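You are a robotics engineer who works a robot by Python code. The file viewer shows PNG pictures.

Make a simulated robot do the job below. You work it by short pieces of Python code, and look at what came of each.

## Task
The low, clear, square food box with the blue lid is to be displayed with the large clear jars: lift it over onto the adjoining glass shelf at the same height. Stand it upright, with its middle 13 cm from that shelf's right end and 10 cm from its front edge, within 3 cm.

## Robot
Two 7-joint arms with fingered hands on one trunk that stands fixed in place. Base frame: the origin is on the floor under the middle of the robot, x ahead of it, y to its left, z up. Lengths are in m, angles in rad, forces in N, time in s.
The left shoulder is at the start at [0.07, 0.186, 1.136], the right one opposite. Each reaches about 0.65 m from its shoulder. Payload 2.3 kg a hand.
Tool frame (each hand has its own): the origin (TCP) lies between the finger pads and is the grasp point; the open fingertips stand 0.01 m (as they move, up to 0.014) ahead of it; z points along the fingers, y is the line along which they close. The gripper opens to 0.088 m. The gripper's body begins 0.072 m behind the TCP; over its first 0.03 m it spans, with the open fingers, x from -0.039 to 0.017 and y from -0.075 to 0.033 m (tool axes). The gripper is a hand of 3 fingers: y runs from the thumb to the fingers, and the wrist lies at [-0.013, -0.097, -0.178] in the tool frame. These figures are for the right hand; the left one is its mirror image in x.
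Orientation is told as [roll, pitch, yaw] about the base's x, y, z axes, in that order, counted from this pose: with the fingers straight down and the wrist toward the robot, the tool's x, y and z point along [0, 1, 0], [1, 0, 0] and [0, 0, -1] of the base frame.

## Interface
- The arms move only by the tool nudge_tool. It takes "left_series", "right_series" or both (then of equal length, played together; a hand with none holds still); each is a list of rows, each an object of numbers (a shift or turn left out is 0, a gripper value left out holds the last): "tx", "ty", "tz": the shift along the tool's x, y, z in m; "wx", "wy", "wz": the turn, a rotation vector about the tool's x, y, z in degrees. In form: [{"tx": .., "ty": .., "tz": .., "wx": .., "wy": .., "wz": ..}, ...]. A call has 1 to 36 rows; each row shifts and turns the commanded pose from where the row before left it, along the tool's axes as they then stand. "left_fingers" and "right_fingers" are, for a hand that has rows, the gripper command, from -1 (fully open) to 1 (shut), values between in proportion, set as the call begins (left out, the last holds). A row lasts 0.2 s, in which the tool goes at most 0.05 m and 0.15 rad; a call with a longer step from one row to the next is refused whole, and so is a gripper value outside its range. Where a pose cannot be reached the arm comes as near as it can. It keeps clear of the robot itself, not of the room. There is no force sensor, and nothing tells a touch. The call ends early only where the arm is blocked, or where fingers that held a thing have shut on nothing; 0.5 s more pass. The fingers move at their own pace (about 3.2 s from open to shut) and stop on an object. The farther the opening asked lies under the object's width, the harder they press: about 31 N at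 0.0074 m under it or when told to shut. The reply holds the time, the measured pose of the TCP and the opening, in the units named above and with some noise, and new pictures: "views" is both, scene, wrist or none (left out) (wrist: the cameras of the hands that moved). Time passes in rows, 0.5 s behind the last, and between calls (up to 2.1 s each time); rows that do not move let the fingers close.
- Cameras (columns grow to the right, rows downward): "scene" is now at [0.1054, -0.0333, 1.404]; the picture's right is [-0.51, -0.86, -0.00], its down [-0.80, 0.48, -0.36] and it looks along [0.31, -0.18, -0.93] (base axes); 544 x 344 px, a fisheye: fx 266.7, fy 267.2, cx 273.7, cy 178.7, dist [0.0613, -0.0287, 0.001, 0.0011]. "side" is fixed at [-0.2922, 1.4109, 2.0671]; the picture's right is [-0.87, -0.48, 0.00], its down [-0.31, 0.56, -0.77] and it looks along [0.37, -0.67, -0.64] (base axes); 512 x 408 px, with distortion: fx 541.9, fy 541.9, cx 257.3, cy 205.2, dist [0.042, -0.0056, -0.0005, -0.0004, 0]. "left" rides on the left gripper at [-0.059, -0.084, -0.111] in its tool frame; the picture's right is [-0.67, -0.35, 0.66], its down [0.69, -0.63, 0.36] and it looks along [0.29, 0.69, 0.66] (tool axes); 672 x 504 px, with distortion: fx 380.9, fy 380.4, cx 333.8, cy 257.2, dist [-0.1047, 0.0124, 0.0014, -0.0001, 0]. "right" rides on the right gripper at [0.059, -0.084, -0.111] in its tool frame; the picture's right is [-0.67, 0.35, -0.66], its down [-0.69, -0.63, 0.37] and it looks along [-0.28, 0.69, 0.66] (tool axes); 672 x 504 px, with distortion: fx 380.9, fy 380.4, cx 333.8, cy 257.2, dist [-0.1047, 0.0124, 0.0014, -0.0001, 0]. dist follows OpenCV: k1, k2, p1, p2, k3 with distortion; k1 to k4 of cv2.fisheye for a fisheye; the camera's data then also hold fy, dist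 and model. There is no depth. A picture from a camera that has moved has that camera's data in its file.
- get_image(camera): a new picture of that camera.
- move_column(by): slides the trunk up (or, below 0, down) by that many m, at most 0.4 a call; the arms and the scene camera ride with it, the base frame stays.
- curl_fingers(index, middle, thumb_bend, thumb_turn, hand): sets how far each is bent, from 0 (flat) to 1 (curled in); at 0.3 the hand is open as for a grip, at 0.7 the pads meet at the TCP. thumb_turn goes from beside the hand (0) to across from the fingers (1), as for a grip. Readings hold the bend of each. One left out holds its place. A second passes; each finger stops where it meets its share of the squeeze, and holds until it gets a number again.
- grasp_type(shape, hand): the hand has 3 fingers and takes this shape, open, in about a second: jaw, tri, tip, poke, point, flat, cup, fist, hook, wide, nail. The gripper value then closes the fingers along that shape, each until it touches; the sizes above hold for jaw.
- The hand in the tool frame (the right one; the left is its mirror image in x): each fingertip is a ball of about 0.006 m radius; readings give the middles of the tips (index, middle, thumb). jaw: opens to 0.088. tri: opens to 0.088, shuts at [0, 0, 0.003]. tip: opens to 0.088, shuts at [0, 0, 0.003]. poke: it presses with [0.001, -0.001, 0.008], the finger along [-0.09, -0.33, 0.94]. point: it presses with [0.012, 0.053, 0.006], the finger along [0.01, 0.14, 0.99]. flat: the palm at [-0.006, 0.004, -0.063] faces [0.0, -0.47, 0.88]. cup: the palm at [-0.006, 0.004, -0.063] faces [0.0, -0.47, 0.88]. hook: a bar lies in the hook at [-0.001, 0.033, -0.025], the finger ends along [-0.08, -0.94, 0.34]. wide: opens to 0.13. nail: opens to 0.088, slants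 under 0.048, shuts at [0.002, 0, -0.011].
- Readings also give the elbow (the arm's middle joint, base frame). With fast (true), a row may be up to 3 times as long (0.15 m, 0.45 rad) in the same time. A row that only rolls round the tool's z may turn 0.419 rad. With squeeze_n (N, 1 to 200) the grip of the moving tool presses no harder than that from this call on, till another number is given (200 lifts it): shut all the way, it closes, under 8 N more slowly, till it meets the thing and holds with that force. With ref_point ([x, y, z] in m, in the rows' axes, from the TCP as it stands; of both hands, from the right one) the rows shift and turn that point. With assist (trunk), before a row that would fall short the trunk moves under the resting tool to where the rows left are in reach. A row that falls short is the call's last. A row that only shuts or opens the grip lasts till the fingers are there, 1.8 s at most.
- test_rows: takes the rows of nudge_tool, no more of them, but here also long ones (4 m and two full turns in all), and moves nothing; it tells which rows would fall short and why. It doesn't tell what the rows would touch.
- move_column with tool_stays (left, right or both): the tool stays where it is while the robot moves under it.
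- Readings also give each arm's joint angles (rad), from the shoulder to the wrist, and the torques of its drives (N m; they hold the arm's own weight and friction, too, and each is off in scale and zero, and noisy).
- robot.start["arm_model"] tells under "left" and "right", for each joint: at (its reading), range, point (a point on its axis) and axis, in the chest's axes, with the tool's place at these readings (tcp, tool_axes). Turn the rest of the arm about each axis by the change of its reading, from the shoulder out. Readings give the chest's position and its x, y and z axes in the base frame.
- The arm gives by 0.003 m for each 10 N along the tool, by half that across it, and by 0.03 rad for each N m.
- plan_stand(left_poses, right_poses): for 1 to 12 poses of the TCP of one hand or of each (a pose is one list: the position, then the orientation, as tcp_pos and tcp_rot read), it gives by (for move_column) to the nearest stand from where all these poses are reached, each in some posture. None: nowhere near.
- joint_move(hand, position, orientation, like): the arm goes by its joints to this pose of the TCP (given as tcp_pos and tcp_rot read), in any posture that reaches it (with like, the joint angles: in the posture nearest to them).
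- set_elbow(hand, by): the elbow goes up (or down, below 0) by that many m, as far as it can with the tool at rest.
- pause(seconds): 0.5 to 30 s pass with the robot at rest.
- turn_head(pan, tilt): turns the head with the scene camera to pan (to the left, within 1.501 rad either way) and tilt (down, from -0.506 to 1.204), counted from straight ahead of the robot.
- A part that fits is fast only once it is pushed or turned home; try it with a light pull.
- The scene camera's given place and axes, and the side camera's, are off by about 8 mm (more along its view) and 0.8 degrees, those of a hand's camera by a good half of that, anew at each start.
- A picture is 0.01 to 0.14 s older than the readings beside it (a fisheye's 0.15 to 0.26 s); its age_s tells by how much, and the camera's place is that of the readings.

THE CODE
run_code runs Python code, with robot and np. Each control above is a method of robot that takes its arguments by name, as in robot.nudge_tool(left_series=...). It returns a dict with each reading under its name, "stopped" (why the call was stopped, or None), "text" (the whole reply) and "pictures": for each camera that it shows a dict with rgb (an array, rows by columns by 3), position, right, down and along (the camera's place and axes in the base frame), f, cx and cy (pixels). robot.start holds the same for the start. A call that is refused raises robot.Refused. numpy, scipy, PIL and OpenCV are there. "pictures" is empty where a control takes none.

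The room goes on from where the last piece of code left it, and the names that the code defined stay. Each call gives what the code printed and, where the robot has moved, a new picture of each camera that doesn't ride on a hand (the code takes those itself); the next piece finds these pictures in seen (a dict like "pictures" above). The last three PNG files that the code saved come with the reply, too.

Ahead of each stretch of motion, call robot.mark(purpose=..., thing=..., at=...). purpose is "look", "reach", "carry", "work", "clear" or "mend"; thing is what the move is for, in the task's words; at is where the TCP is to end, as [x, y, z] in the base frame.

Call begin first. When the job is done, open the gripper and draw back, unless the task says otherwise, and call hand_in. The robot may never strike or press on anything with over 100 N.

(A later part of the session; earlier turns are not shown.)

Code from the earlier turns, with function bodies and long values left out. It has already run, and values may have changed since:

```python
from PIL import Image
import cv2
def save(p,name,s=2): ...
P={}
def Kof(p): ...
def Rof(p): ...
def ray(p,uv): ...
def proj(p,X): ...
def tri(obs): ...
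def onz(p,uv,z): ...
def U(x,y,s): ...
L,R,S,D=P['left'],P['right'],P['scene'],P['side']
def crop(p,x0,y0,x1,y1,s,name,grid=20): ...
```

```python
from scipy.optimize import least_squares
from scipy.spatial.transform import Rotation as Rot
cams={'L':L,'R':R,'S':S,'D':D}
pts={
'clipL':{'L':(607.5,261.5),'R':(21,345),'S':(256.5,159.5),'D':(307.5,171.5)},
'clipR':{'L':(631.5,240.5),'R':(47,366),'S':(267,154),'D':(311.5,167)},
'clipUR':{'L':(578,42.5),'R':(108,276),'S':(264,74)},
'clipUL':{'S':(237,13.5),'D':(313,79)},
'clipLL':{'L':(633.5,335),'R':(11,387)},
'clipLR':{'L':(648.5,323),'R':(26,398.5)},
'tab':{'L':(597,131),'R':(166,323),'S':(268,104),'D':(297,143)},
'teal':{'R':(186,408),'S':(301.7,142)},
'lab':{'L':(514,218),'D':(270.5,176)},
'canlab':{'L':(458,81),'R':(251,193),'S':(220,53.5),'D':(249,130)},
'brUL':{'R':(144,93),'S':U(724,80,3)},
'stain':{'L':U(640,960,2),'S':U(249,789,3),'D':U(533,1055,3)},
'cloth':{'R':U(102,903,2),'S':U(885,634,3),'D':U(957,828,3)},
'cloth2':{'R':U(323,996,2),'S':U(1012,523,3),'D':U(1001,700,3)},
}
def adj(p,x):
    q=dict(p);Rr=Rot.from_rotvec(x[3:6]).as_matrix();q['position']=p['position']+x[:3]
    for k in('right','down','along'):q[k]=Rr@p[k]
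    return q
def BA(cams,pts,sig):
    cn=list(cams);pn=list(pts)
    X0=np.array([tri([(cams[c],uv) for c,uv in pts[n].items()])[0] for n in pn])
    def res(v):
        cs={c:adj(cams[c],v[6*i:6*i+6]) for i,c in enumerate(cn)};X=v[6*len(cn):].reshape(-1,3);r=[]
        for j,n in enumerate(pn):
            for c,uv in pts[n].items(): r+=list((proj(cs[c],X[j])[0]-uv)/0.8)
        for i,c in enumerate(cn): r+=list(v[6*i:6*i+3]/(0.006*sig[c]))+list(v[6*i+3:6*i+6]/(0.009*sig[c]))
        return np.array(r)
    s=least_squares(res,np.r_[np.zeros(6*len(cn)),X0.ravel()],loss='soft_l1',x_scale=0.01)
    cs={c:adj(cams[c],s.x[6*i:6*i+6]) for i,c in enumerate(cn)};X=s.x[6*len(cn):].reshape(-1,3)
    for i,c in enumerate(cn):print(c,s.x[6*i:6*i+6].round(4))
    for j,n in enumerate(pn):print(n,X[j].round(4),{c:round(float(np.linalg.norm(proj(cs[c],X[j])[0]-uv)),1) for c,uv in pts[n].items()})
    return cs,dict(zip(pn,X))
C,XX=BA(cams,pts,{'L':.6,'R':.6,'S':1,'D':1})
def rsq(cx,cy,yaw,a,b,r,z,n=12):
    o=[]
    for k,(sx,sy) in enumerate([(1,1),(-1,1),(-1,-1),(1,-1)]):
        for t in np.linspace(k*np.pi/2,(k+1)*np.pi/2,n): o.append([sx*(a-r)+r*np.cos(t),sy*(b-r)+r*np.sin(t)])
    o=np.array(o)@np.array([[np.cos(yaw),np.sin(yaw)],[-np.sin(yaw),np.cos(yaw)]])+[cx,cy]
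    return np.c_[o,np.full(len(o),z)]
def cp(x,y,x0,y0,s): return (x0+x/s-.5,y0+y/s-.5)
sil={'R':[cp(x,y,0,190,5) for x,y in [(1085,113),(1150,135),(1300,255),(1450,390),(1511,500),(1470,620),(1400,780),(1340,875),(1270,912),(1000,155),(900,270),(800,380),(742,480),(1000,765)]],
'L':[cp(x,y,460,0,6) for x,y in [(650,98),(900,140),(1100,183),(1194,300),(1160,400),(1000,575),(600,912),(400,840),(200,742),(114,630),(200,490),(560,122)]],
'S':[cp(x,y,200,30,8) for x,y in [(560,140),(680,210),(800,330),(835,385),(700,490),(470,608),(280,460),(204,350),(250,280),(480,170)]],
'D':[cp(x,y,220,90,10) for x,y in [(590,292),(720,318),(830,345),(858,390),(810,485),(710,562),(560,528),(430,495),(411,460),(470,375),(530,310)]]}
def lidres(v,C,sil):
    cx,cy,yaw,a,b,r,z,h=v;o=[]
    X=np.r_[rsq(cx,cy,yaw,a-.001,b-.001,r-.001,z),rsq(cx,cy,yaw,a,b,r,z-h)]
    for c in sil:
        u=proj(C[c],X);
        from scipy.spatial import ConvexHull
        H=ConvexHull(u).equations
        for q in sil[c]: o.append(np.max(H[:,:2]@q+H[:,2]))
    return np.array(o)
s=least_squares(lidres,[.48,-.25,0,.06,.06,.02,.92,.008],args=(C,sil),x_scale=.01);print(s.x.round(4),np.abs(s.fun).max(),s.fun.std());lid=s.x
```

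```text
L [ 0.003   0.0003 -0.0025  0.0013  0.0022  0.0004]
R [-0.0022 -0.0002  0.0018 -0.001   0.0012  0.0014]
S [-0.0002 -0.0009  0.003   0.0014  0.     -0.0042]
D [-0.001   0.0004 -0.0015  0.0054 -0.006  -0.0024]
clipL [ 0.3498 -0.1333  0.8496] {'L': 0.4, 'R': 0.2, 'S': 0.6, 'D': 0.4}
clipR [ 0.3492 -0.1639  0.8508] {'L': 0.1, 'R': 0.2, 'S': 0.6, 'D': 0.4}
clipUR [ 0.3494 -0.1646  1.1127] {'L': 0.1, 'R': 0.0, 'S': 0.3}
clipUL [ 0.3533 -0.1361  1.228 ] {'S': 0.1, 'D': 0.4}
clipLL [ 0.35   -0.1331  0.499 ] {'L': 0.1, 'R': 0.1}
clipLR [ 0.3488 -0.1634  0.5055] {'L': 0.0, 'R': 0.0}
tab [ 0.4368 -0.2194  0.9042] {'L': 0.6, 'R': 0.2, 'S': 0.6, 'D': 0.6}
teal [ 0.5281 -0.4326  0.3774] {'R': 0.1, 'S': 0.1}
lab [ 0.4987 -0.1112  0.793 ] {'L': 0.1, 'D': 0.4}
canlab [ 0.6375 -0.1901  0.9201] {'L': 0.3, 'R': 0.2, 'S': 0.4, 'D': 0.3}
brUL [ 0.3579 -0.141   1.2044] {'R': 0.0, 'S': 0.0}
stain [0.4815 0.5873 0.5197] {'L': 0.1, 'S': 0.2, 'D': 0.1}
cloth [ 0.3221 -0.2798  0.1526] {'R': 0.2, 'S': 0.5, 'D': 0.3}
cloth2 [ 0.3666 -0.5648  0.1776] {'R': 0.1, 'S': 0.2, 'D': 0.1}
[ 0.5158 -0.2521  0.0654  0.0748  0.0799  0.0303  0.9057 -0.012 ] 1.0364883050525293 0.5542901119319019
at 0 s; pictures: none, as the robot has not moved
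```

```python
s=least_squares(lidres,[.515,-.25,0.06,.075,.075,.03,.92,.01],args=(C,sil),x_scale=.01,bounds=([0,-1,-1,0,0,0,0,0.003],[1,1,1,1,1,1,2,.03]));print(s.x.round(4),np.abs(s.fun).max(),s.fun.std());lid=s.x
f=lambda v:lidres([v[0],v[1],v[2],v[3],v[3],v[4],v[5],v[6]],C,sil)
s2=least_squares(f,[.515,-.25,0.06,.075,.03,.92,.01],x_scale=.01);print(s2.x.round(4),np.abs(s2.fun).max(),s2.fun.std())
def ortho(p,z,xr=(0.3,0.8),yr=(-0.5,0.25),res=0.0005):
    ys=np.arange(yr[1],yr[0],-res);xs=np.arange(xr[1],xr[0],-res)
    Y,X=np.meshgrid(ys,xs);Pn=np.c_[X.ravel(),Y.ravel(),np.full(X.size,z)]
    u=proj(p,Pn).astype(np.float32); c=(Pn-p['position'])@Rof(p).T
    u[(c[:,2]<=0.01)|((np.hypot(c[:,0],c[:,1])/np.abs(c[:,2])>1.6)&(p['model']!='fisheye'))]=-10
    a=cv2.remap(p['rgb'],u[:,0].reshape(X.shape),u[:,1].reshape(X.shape),cv2.INTER_CUBIC)
    a=np.clip(a*1.4,0,255).astype(np.uint8)
    for x in np.arange(np.ceil(xr[0]/.05)*.05,xr[1],.05):
        for y in np.arange(np.ceil(yr[0]/.05)*.05,yr[1],.05):
            cv2.drawMarker(a,(int(round((yr[1]-y)/res)),int(round((xr[1]-x)/res))),(255,255,0),0,8,1)
        cv2.putText(a,'%.2f'%x,(2,int((xr[1]-x)/res)),0,.5,(255,255,0),1)
    for y in np.arange(np.ceil(yr[0]/.05)*.05,yr[1],.05): cv2.putText(a,'%.2f'%y,(int((yr[1]-y)/res)-20,15),0,.5,(255,255,0),1)
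    return a
Image.fromarray(ortho(C['L'],.85)).save('a.png')
Image.fromarray(ortho(C['R'],.85)).save('b.png')
Image.fromarray(ortho(C['S'],.85)).save('c.png')
```

```text
[ 0.5167 -0.2526  0.0669  0.0749  0.0802  0.0305  0.9179  0.0116] 1.2524617868192536 0.5584313341657998
[ 0.5172 -0.2523  0.0788  0.0796  0.0348  0.9162  0.0064] 2.9055588179200527 1.2098570024261648
at 0 s; pictures: a.png, b.png, c.png
```

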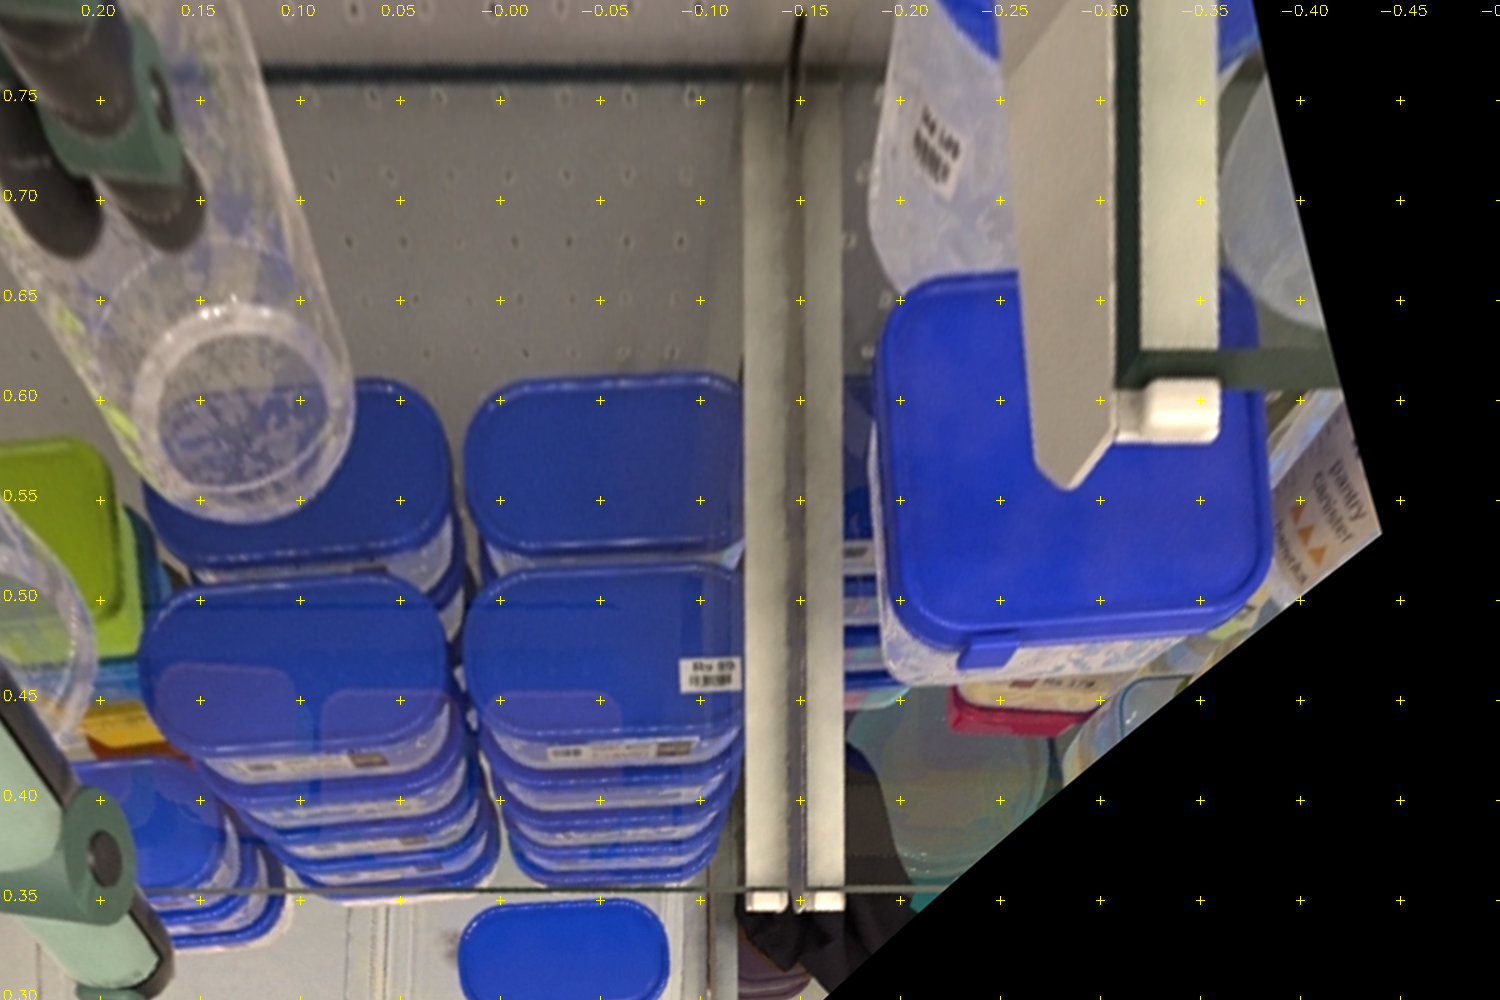

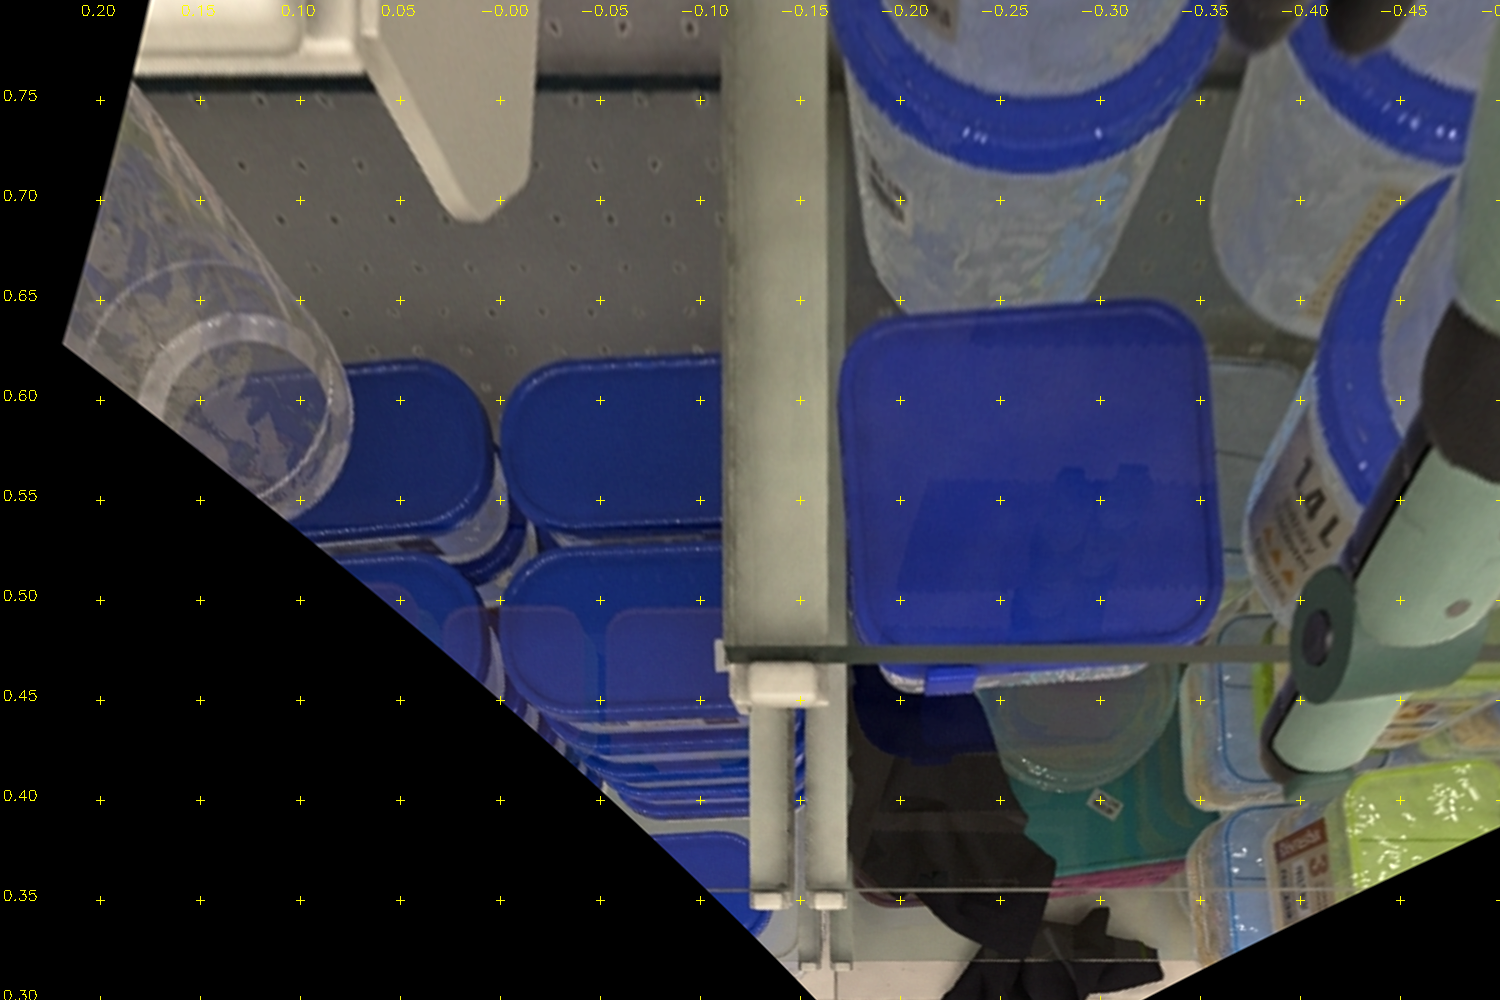

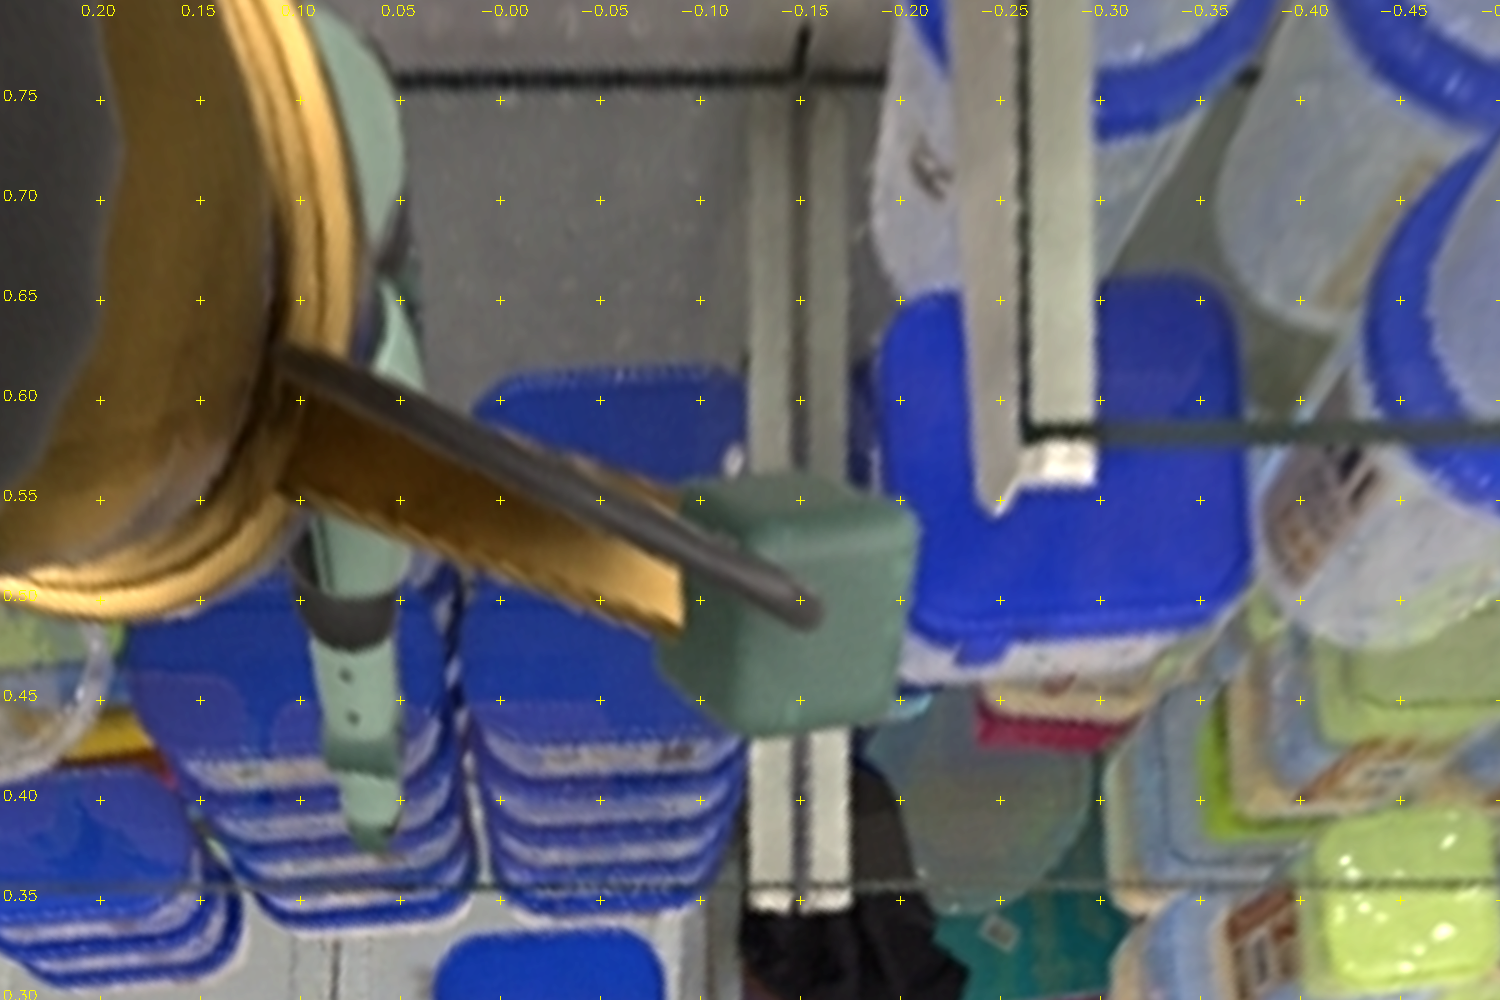

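```python
Image.fromarray(ortho(C['D'],.85,xr=(0.25,0.8),yr=(-0.5,0.6),res=0.0007)).save('a.png')
Image.fromarray(np.vstack([ortho(C['L'],.85,xr=(0.3,0.75),yr=(-0.1,0.7),res=0.0007),ortho(C['S'],.85,xr=(0.3,0.75),yr=(-0.1,0.7),res=0.0007)])).save('b.png')
Image.fromarray(np.hstack([ortho(C['S'],.85,xr=(0.3,0.85),yr=(-0.8,-.25),res=0.0007),ortho(C['R'],.85,xr=(0.3,0.85),yr=(-0.8,-.25),res=0.0007)])).save('c.png')
print('cart',tri([(C['S'],U(160,912,3)),(C['D'],U(607,1030,3))]),tri([(C['S'],U(345,985,3)),(C['D'],U(835,952,3))]))
```

```text
cart (array([0.3361, 0.6299, 0.7103]), [0.002, 0.002]) (array([0.1844, 0.4326, 0.7074]), [0.0007, 0.0007])
at 0 s; pictures: a.png, b.png, c.png
```

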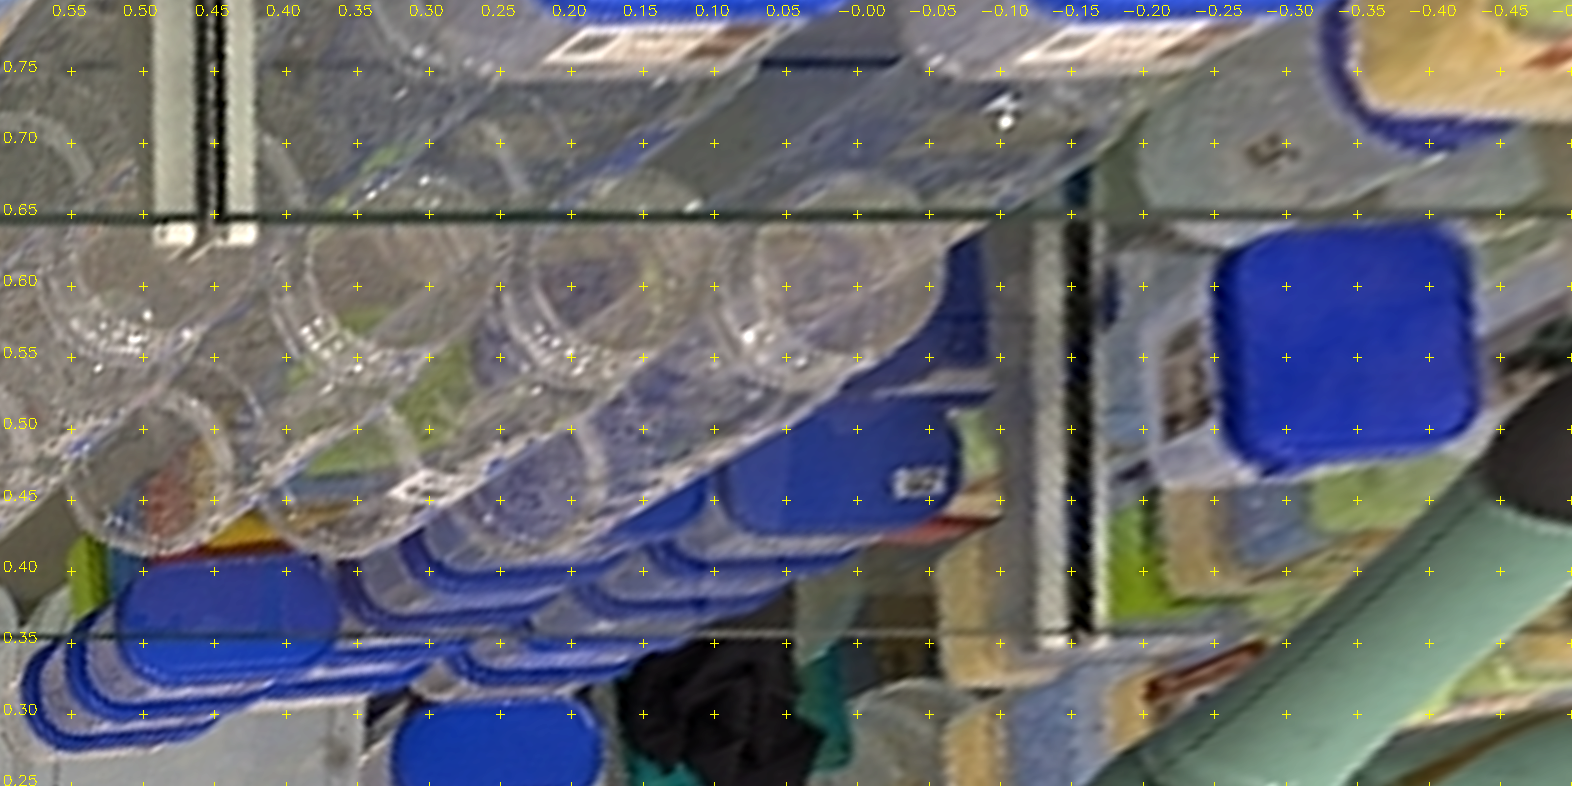

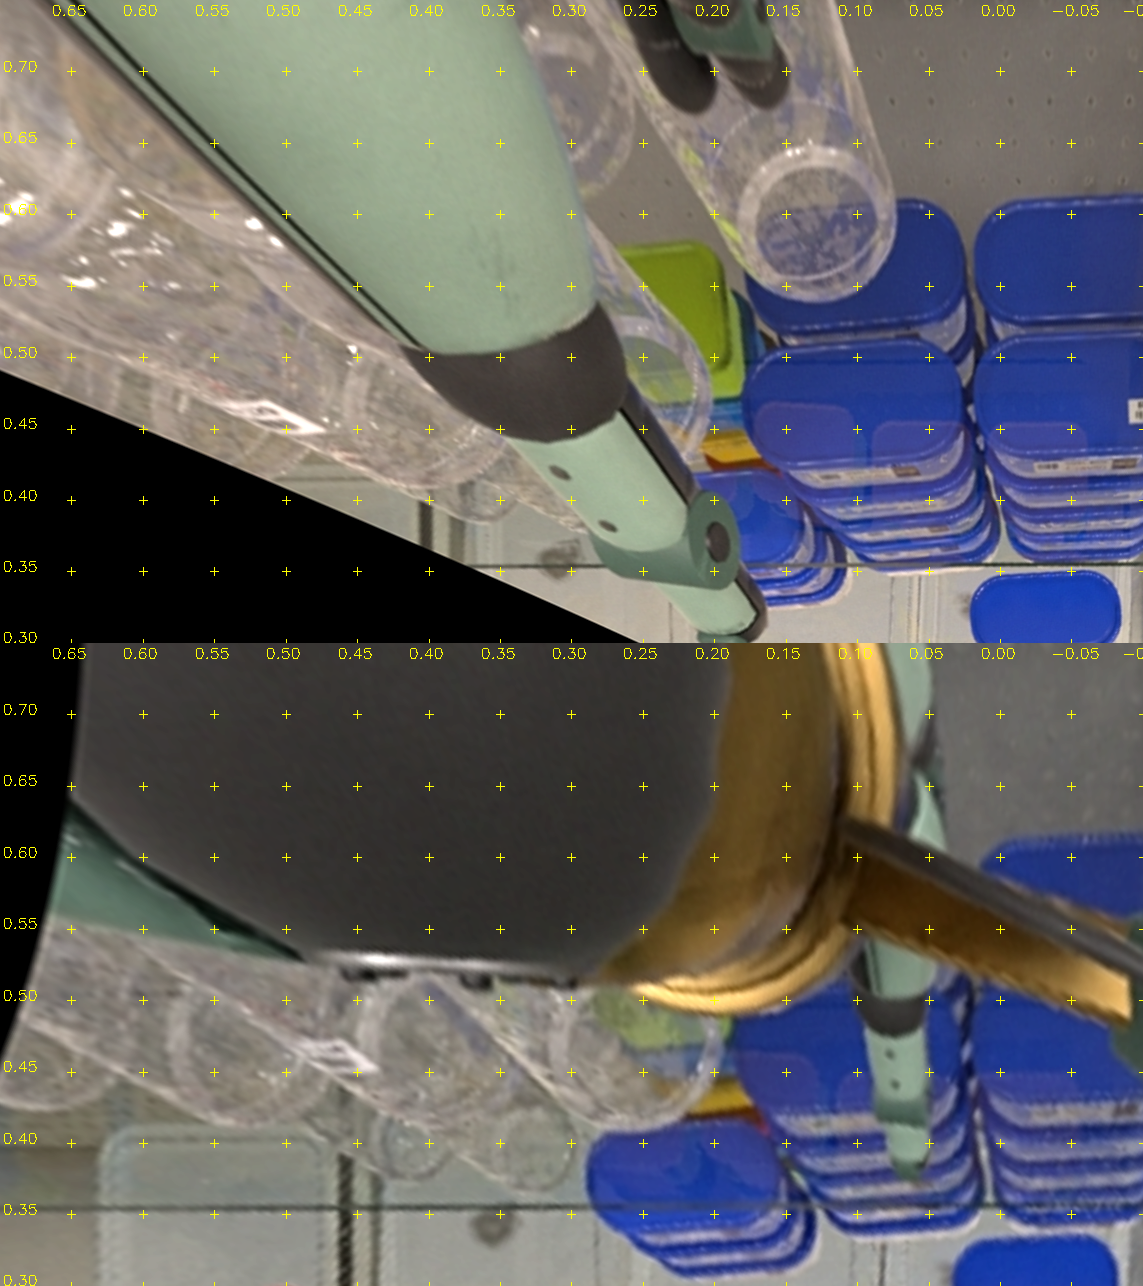

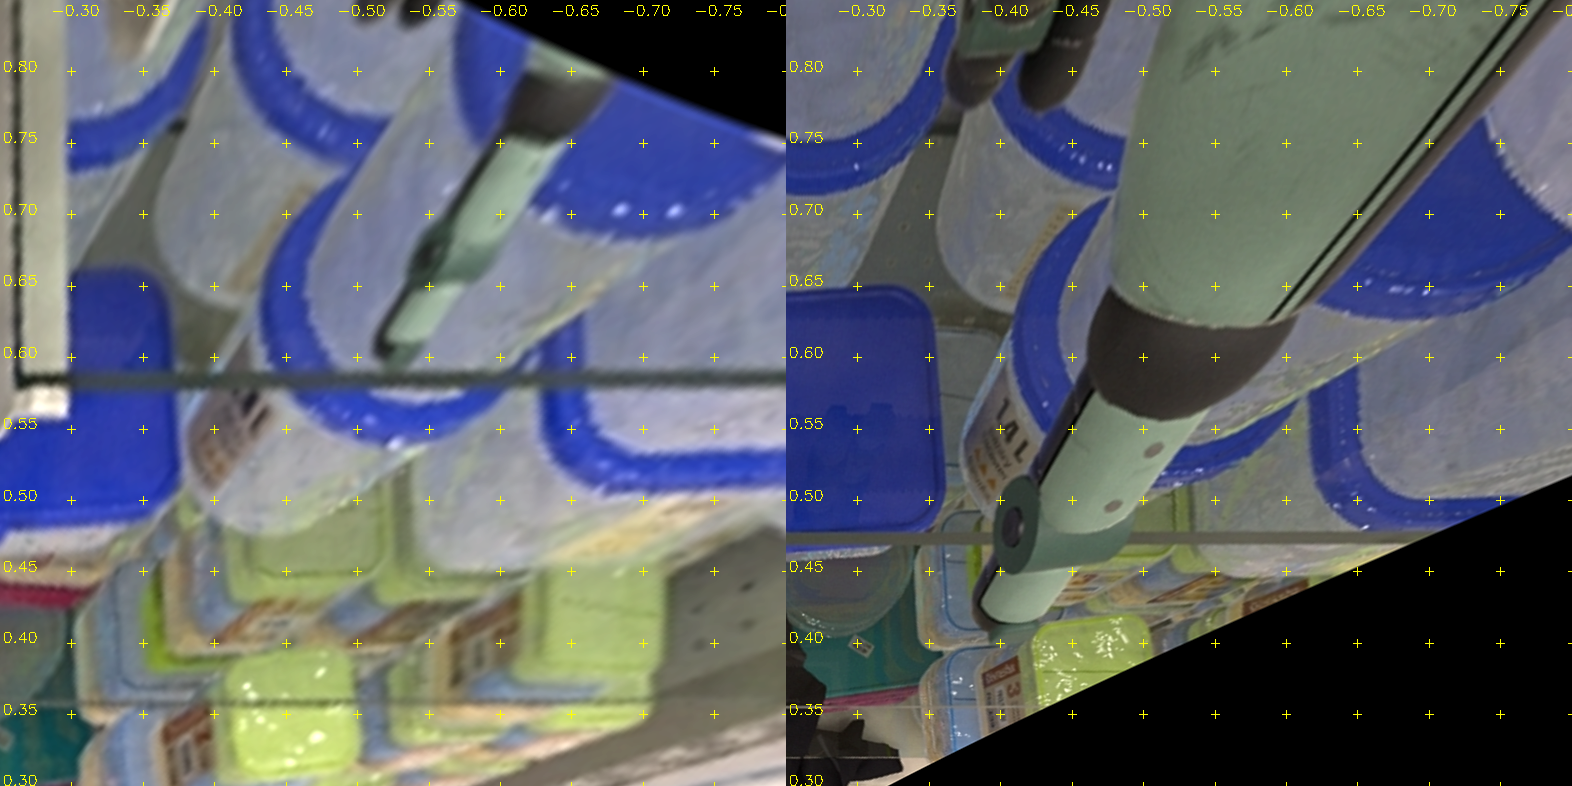

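```python
AM=robot.start['arm_model']
R0=np.array([[0,1,0],[1,0,0],[0,0,-1.]]).T
def rpy2R(r): return Rot.from_euler('xyz',r).as_matrix()@R0
def R2rpy(Rm): return Rot.from_matrix(Rm@R0.T).as_euler('xyz')
CH0=np.array(robot.start['chest position']);CA=np.array(robot.start['chest axes']).T
def rv(a,t):
    K=np.array([[0,-a[2],a[1]],[a[2],0,-a[0]],[-a[1],a[0],0]]);return np.eye(3)+np.sin(t)*K+(1-np.cos(t))*K@K
MM={h:(np.array(AM[h]['at']),np.array(AM[h]['point']),np.array([np.array(a)/np.linalg.norm(a) for a in AM[h]['axis']]),np.array(AM[h]['tcp']),Rot.from_matrix(np.array(AM[h]['tool_axes']).T).as_matrix(),np.array(AM[h]['range'])) for h in AM}
def fk(h,q,dz=0,full=False):
    at,pt,ax,tcp,ta,rg=MM[h];Rm=CA.copy();t=CH0+[0,0,dz];ps=[];As=[]
    for i in range(7):
        ps.append(Rm@pt[i]+t);As.append(Rm@ax[i]);Ri=rv(ax[i],q[i]-at[i]);t=t+Rm@(pt[i]-Ri@pt[i]);Rm=Rm@Ri
    return Rm@tcp+t,Rm@ta,np.array(ps),np.array(As)
def ik(h,p,Rm,q0,dz=0,it=60):
    q=np.array(q0,float);rg=MM[h][5]
    for k in range(it):
        P_,R_,ps,As=fk(h,q,dz);e=np.r_[p-P_,.2*Rot.from_matrix(Rm@R_.T).as_rotvec()]
        if np.linalg.norm(e)<1e-4:break
        J=np.r_[np.cross(As,P_-ps).T,.2*As.T]
        for _ in range(2):
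            dq=J.T@np.linalg.solve(J@J.T+1e-4*np.eye(6),e)
            bad=((q<=rg[:,0]+1e-6)&(dq<0))|((q>=rg[:,1]-1e-6)&(dq>0))
            if not bad.any():break
            J[:,bad]=0
        q=np.clip(q+dq*min(1,.4/np.abs(dq).max()),rg[:,0],rg[:,1])
    return q,np.linalg.norm(e)
for h in AM:
    print(h,[np.round(x,3) for x in fk(h,robot.start[h+'_joint angles'])[:3]])
    print('zero',[np.round(x,3) for x in fk(h,np.zeros(7))])
r=robot.test_rows(right_series=[{'ty':-.08},{'tz':.2}]);print(r)
```

```text
left [array([0.274, 0.008, 1.169]), array([[ 0.001,  1.   ,  0.001],
       [ 1.   , -0.001, -0.   ],
       [-0.   ,  0.001, -1.   ]]), array([[0.07 , 0.132, 1.136],
       [0.07 , 0.186, 1.136],
       [0.101, 0.206, 1.194],
       [0.177, 0.233, 1.334],
       [0.184, 0.164, 1.352],
       [0.177, 0.021, 1.346],
       [0.211, 0.021, 1.303]])]
zero [array([0.04 , 0.173, 0.496]), array([[-0.   ,  0.799, -0.602],
       [ 1.   ,  0.   , -0.   ],
       [-0.   , -0.602, -0.799]]), array([[0.07 , 0.132, 1.136],
       [0.07 , 0.186, 1.136],
       [0.07 , 0.185, 1.068],
       [0.047, 0.185, 0.908],
       [0.07 , 0.185, 0.84 ],
       [0.07 , 0.185, 0.697],
       [0.07 , 0.185, 0.642]]), array([[ 0., -1.,  0.],
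       [ 1.,  0., -0.],
       [ 0.,  0.,  1.],
       [-0.,  1., -0.],
       [ 0.,  0.,  1.],
       [ 0., -1.,  0.],
       [ 0.,  0.,  1.]])]
right [array([ 0.359, -0.237,  1.181]), array([[ 0.   ,  1.   ,  0.002],
       [ 1.   , -0.   ,  0.002],
       [ 0.002,  0.002, -1.   ]]), array([[ 0.07 , -0.133,  1.136],
       [ 0.07 , -0.186,  1.136],
       [ 0.076, -0.244,  1.173],
       [ 0.108, -0.369,  1.271],
       [ 0.162, -0.342,  1.309],
       [ 0.261, -0.25 ,  1.358],
       [ 0.294, -0.25 ,  1.314]])]
zero [array([ 0.04 , -0.174,  0.496]), array([[-0.   ,  0.799, -0.602],
       [ 1.   ,  0.   , -0.   ],
       [ 0.   , -0.602, -0.799]]), array([[ 0.07 , -0.133,  1.136],
       [ 0.07 , -0.186,  1.136],
       [ 0.069, -0.186,  1.068],
       [ 0.047, -0.186,  0.908],
       [ 0.07 , -0.186,  0.84 ],
       [ 0.07 , -0.186,  0.696],
       [ 0.07 , -0.186,  0.641]]), array([[ 0., -1.,  0.],
       [-1., -0., -0.],
       [ 0.,  0., -1.],
       [-0.,  1., -0.],
       [ 0.,  0., -1.],
       [ 0., -1., -0.],
       [ 0.,  0., -1.]])]
{'stopped': None, 'text': 'right hand would fall short: row 2 (row 2: joint 4 at its end (1 is at the shoulder); short by 0.102 m and 0.0 rad; the last pose is in reach with the trunk moved by -0.15 m; with assist the robot looks for a place from which the rows are in reach)\nright fingertips at the last pose, as now bent (base frame): [[0.33, -0.233, 0.978], [0.331, -0.247, 0.977], [0.231, -0.238, 0.979]]', 'right hand would fall short': 'row 2 (row 2: joint 4 at its end (1 is at the shoulder); short by 0.102 m and 0.0 rad; the last pose is in reach with the trunk moved by -0.15 m; with assist the robot looks for a place from which the rows are in reach)', 'right fingertips at the last pose, as now bent (base frame)': [[0.33, -0.233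, 0.978], [0.331, -0.247, 0.977], [0.231, -0.238, 0.979]], 'pictures': {}}
at 0 s; pictures: scene, side
```

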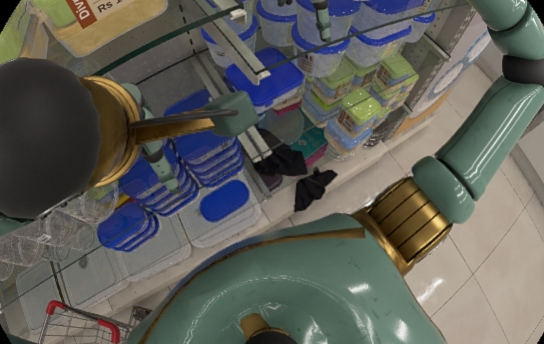

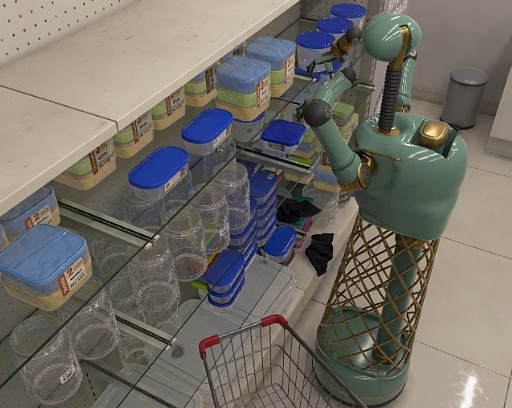

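```python
from scipy.spatial.transform import Slerp, RotationSpline
from scipy.interpolate import CubicSpline, PchipInterpolator
d2r=np.pi/180
SG={'right':1,'left':-1}
def hs(h,th,pitch,yaw=0,roll=0):
    s=SG[h];t=th*d2r
    y=np.array([np.sin(t),-s*np.cos(t),0]);z=np.array([np.cos(t),s*np.sin(t),0])
    return Rot.from_euler('xyz',[roll*d2r,pitch*d2r,yaw]).as_matrix()@np.c_[np.cross(y,z),y,z]
def mir(h,v): v=np.array(v,float).copy();v[...,0]*=SG[h];return v
WR=np.array([-0.013,-0.097,-0.178]);AX=np.array([0,.602,.799])
def rows_from(p0,Ra,poses):
    out=[];p,Rm=np.array(p0,float),Ra
    for q,Q in poses:
        t=Rm.T@(q-p);w=Rot.from_matrix(Rm.T@Q).as_rotvec()/d2r
        out.append(dict(zip(['tx','ty','tz','wx','wy','wz'],map(float,np.r_[t,w]))));p,Rm=q,Q
    return out
def spline(wps,n,ts=None,ease=True):
    ps=np.array([w[0] for w in wps]);Rs=Rot.from_matrix([w[1] for w in wps])
    if ts is None:
        d=np.hypot(np.linalg.norm(np.diff(ps,axis=0),axis=1)/.05,(Rs[:-1].inv()*Rs[1:]).magnitude()/.15)+1e-6;ts=np.r_[0,np.cumsum(d)]/d.sum()
    u=np.arange(1,n+1)/n
    if ease:u=0.5*u+0.5*(u*u*(3-2*u))
    u=np.clip(u,0,ts[-1])
    pp=PchipInterpolator(ts,ps)(u);RR=RotationSpline(ts,Rs)(u).as_matrix()
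    return list(zip(pp,RR))
def pose_tip(h,tip,Rm,tl=(-.001,.071,-.011)): return np.array(tip)-Rm@mir(h,tl),Rm
def pose_wr(h,w,Rm): return np.array(w)-Rm@mir(h,WR),Rm
cur={h:(np.array(robot.start[h+'_tcp_pos']),rpy2R(robot.start[h+'_tcp_rot'])) for h in AM}
by=0.067;bc=np.array([.5167,-.2526,0]);ex=np.array([np.cos(by),np.sin(by),0]);ey=np.array([-np.sin(by),np.cos(by),0]);ez=np.array([0,0,1.])
G={'right':pose_tip('right',bc-.078*ey+.882*ez,hs('right',52,13,by)),'left':pose_tip('left',bc+.078*ey+.882*ez,hs('left',60,13,by))}
tc=np.array([.456,-.016,0])
E={'right':pose_tip('right',tc+[0,-.078,.882],hs('right',52,13,0)),'left':pose_tip('left',tc+[0,.078,.882],hs('left',60,13,0))}
p6=lambda P_:[float(x) for x in np.r_[P_[0],R2rpy(P_[1])]]
for h in G: print(h,np.round(p6(G[h]),3),(G[h][0]+G[h][1]@mir(h,WR)).round(3),(E[h][0]+E[h][1]@mir(h,WR)).round(3))
print(robot.plan_stand(left_poses=[p6(G['left']),p6(E['left'])],right_poses=[p6(G['right']),p6(E['right'])])['text'])
for uv in [(500,880),(620,780),(750,705),(900,665),(1020,640)]: print([onz(C['S'],U(*uv,3),z)[:2] for z in (1.2,1.15,1.1,1.0)])
print(robot.test_rows(right_series=[{'ty':-.09}])['text'])
rng=np.random.default_rng(0)
for dz in (0,-.1,-.3):
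  for h in G:
    for nm,T in (('G',G),('E',E)):
        sols=[]
        for k in range(40):
            rg=MM[h][5];q,e=ik(h,*T[h],rng.uniform(rg[:,0],rg[:,1]),dz)
            if e<1e-3 and q[1]<1.57 and np.sign(q[5])==-SG[h]: sols.append(np.r_[q,fk(h,q,dz)[2][3]])
        sols=sorted(sols,key=lambda s:s[-1]);print(dz,h,nm);print(np.round(sols[::max(1,len(sols)//4)],2))
```

```text
right [ 0.471 -0.281  0.894  1.43   0.178 -0.609] [ 0.292 -0.374  0.923] [ 0.224 -0.122  0.923]
left [ 0.46  -0.223  0.896 -1.456  0.196  0.602] [ 0.282 -0.129  0.922] [0.23  0.123 0.922]
by: -0.1
[array([0.1351, 0.046 ]), array([0.1423, 0.0653]), array([0.1495, 0.0847]), array([0.1639, 0.1234])]
[array([0.1429, 0.0043]), array([0.152 , 0.0136]), array([0.1612, 0.0229]), array([0.1794, 0.0415])]
[array([ 0.1431, -0.0349]), array([ 0.1522, -0.035 ]), array([ 0.1614, -0.0352]), array([ 0.1797, -0.0356])]
[array([ 0.1319, -0.074 ]), array([ 0.1383, -0.0836]), array([ 0.1448, -0.0932]), array([ 0.1577, -0.1124])]
[array([ 0.1204, -0.1053]), array([ 0.124 , -0.1225]), array([ 0.1277, -0.1397]), array([ 0.135 , -0.1741])]
every row is in reach
right fingertips at the last pose, as now bent (base frame): [[0.32, -0.233, 1.178], [0.321, -0.247, 1.177], [0.221, -0.238, 1.179]]
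0 right G
[[ 0.2   0.15 -2.45  1.44 -1.9  -1.09  0.32  0.13 -0.24  0.92]
 [ 0.13  0.24 -2.57  1.44 -1.79 -0.98  0.36  0.12 -0.25  0.92]
 [ 0.17  1.1   2.5   1.44  0.51 -0.29 -0.96  0.11 -0.38  1.03]
 [ 0.36  1.18  2.19  1.44  0.92 -0.37 -1.25  0.12 -0.39  1.04]
 [ 0.4   1.19  2.13  1.44  0.96 -0.38 -1.28  0.12 -0.39  1.05]
 [ 1.32  1.16  0.85  1.44  1.55 -0.73 -1.49  0.17 -0.39  1.1 ]
 [ 1.54  1.04  0.47  1.44  1.72 -0.9  -1.48  0.19 -0.38  1.11]]
0 right E
[[-0.15  0.33  2.56  2.03  2.5  -0.53  2.48  0.05 -0.25  0.92]
 [ 0.18  0.62  2.11  2.03  2.33 -0.84  3.    0.12 -0.3   0.94]
 [ 0.6   0.72  1.6   2.03  2.36 -1.1  -2.97  0.18 -0.32  0.98]
 [ 0.81  0.71  1.36  2.03  2.4  -1.22 -2.84  0.2  -0.32  1.  ]
 [ 1.    0.66  1.12  2.03  2.45 -1.33 -2.71  0.23 -0.31  1.02]
 [ 1.47  0.24  0.49  2.03  2.76 -1.66 -2.16  0.29 -0.23  1.09]]
0 left G
[]
0 left E
[[-0.13  0.34  2.56  2.01 -0.42  0.43 -0.84  0.06  0.25  0.92]
 [-0.13  0.34  2.56  2.01 -0.43  0.43 -0.83  0.06  0.25  0.92]
 [-0.03  0.45  2.42  2.01 -0.61  0.5  -0.54  0.08  0.27  0.92]
 [ 0.75  0.71  1.45  2.01 -0.8   1.02  0.29  0.2   0.32  1.  ]
 [ 1.41  0.35  0.59  2.01 -0.56  1.49  0.87  0.28  0.25  1.08]
 [ 1.63 -0.4   0.    2.01 -0.02  1.74  1.68  0.28  0.1   1.13]
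 [ 1.63 -0.4   0.    2.01 -0.02  1.74  1.68  0.28  0.1   1.13]]
-0.1 right G
[[ 0.23  0.28 -2.53  1.78 -2.02 -1.19  0.8   0.14 -0.26  0.83]
 [ 1.06 -0.2  -1.61  1.78 -2.86 -1.89  0.03  0.27 -0.16  0.93]
 [ 0.2   1.43  2.57  1.78  1.06 -0.12 -1.23  0.1  -0.41  1.  ]
 [ 0.67  1.48  2.03  1.78  1.31 -0.19 -1.42  0.1  -0.41  1.01]
 [ 2.05  0.4  -0.52  1.78  2.19 -1.43 -1.14  0.26 -0.29  1.11]]
code8:26: RuntimeWarning: divide by zero encountered in scalar divide
  q=np.clip(q+dq*min(1,.4/np.abs(dq).max()),rg[:,0],rg[:,1])
-0.1 right E
[[ 0.03  0.35  2.56  2.4   2.85 -1.    2.18  0.09 -0.25  0.82]
 [ 0.18  0.52  2.38  2.4   2.78 -1.07  2.44  0.12 -0.29  0.84]
 [ 0.62  0.76  1.91  2.4   2.73 -1.25  2.89  0.18 -0.33  0.89]
 [ 0.7   0.77  1.83  2.4   2.73 -1.27  2.95  0.19 -0.33  0.9 ]
 [ 0.77  0.79  1.76  2.4   2.74 -1.29  3.    0.2  -0.33  0.91]
 [ 1.16  0.78  1.34  2.4   2.76 -1.41 -3.    0.23 -0.33  0.96]
 [ 1.18  0.78  1.32  2.4   2.76 -1.41 -2.99  0.23 -0.33  0.96]]
-0.1 left G
[[ 0.87 -0.4   1.81  1.12 -0.5   1.09 -0.17  0.23  0.08  0.91]
 [ 0.87 -0.4   1.81  1.12 -0.5   1.09 -0.17  0.23  0.08  0.91]
 [ 1.28 -0.4   1.33  1.12 -0.05  1.2   0.26  0.26  0.08  0.97]
 [ 1.28 -0.4   1.33  1.12 -0.05  1.2   0.26  0.26  0.08  0.97]
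 [ 1.28 -0.4   1.33  1.12 -0.05  1.2   0.26  0.26  0.08  0.97]]
-0.1 left E
[[ 0.24  0.57  2.34  2.38 -0.25  0.97 -0.69  0.13  0.29  0.84]
 [ 0.43  0.69  2.14  2.38 -0.32  1.02 -0.46  0.16  0.32  0.87]
 [ 1.65  0.58  0.83  2.38 -0.36  1.4   0.58  0.27  0.3   1.04]
 [ 1.8   0.44  0.65  2.38 -0.32  1.47  0.78  0.28  0.27  1.07]
 [ 2.14 -0.4   0.16  2.38 -0.    1.64  1.74  0.26  0.09  1.13]]
-0.3 right G
[[ 0.99  0.36 -2.57  1.84 -2.35 -1.82  1.2   0.26 -0.28  0.74]
 [ 1.16  0.15 -2.38  1.84 -2.63 -2.    0.95  0.28 -0.24  0.76]
 [ 0.99  1.51  2.57  1.84 -1.48 -0.63  1.62  0.1  -0.41  0.84]
 [ 2.25  1.53  1.26  1.84 -1.42 -0.56  1.6   0.1  -0.41  0.85]
 [ 2.94  0.42 -0.53  1.84  1.61 -0.81 -0.63  0.13 -0.29  1.03]
 [ 2.94  0.42 -0.53  1.84  1.61 -0.81 -0.63  0.13 -0.29  1.03]]
-0.3 right E
[[ 1.61  0.71  2.07  2.47 -2.5  -1.63  2.92  0.26 -0.32  0.85]
 [ 1.7   0.74  1.97  2.47 -2.47 -1.57  2.98  0.25 -0.33  0.87]
 [ 2.25  0.79  1.4   2.47 -2.41 -1.3  -2.98  0.21 -0.33  0.94]
 [ 2.81  0.57  0.82  2.47 -2.46 -0.96 -2.55  0.15 -0.3   1.02]]
-0.3 left G
[[ 1.7  -0.4   1.85  1.2   0.31  1.34 -0.23  0.27  0.08  0.87]
 [ 2.   -0.37  1.52  1.19  0.66  1.2   0.06  0.26  0.08  0.92]
 [ 2.21 -0.4   1.3   1.19  0.88  1.06  0.22  0.24  0.08  0.95]
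 [ 2.21 -0.4   1.3   1.19  0.88  1.06  0.22  0.24  0.08  0.95]
 [ 2.21 -0.4   1.29  1.2   0.88  1.06  0.22  0.24  0.08  0.95]]
-0.3 left E
[[ 1.14  0.36  2.55  2.45  0.49  1.77 -0.71  0.28  0.25  0.76]
 [ 1.43  0.64  2.23  2.45  0.63  1.55 -0.37  0.26  0.31  0.82]
 [ 2.47  0.74  1.14  2.45  0.66  1.02  0.33  0.19  0.32  0.97]
 [ 2.59  0.69  1.01  2.45  0.63  0.95  0.43  0.18  0.32  0.99]
 [ 2.96  0.39  0.61  2.45  0.39  0.72  0.98  0.13  0.26  1.05]]
at 0 s; pictures: scene, side
```

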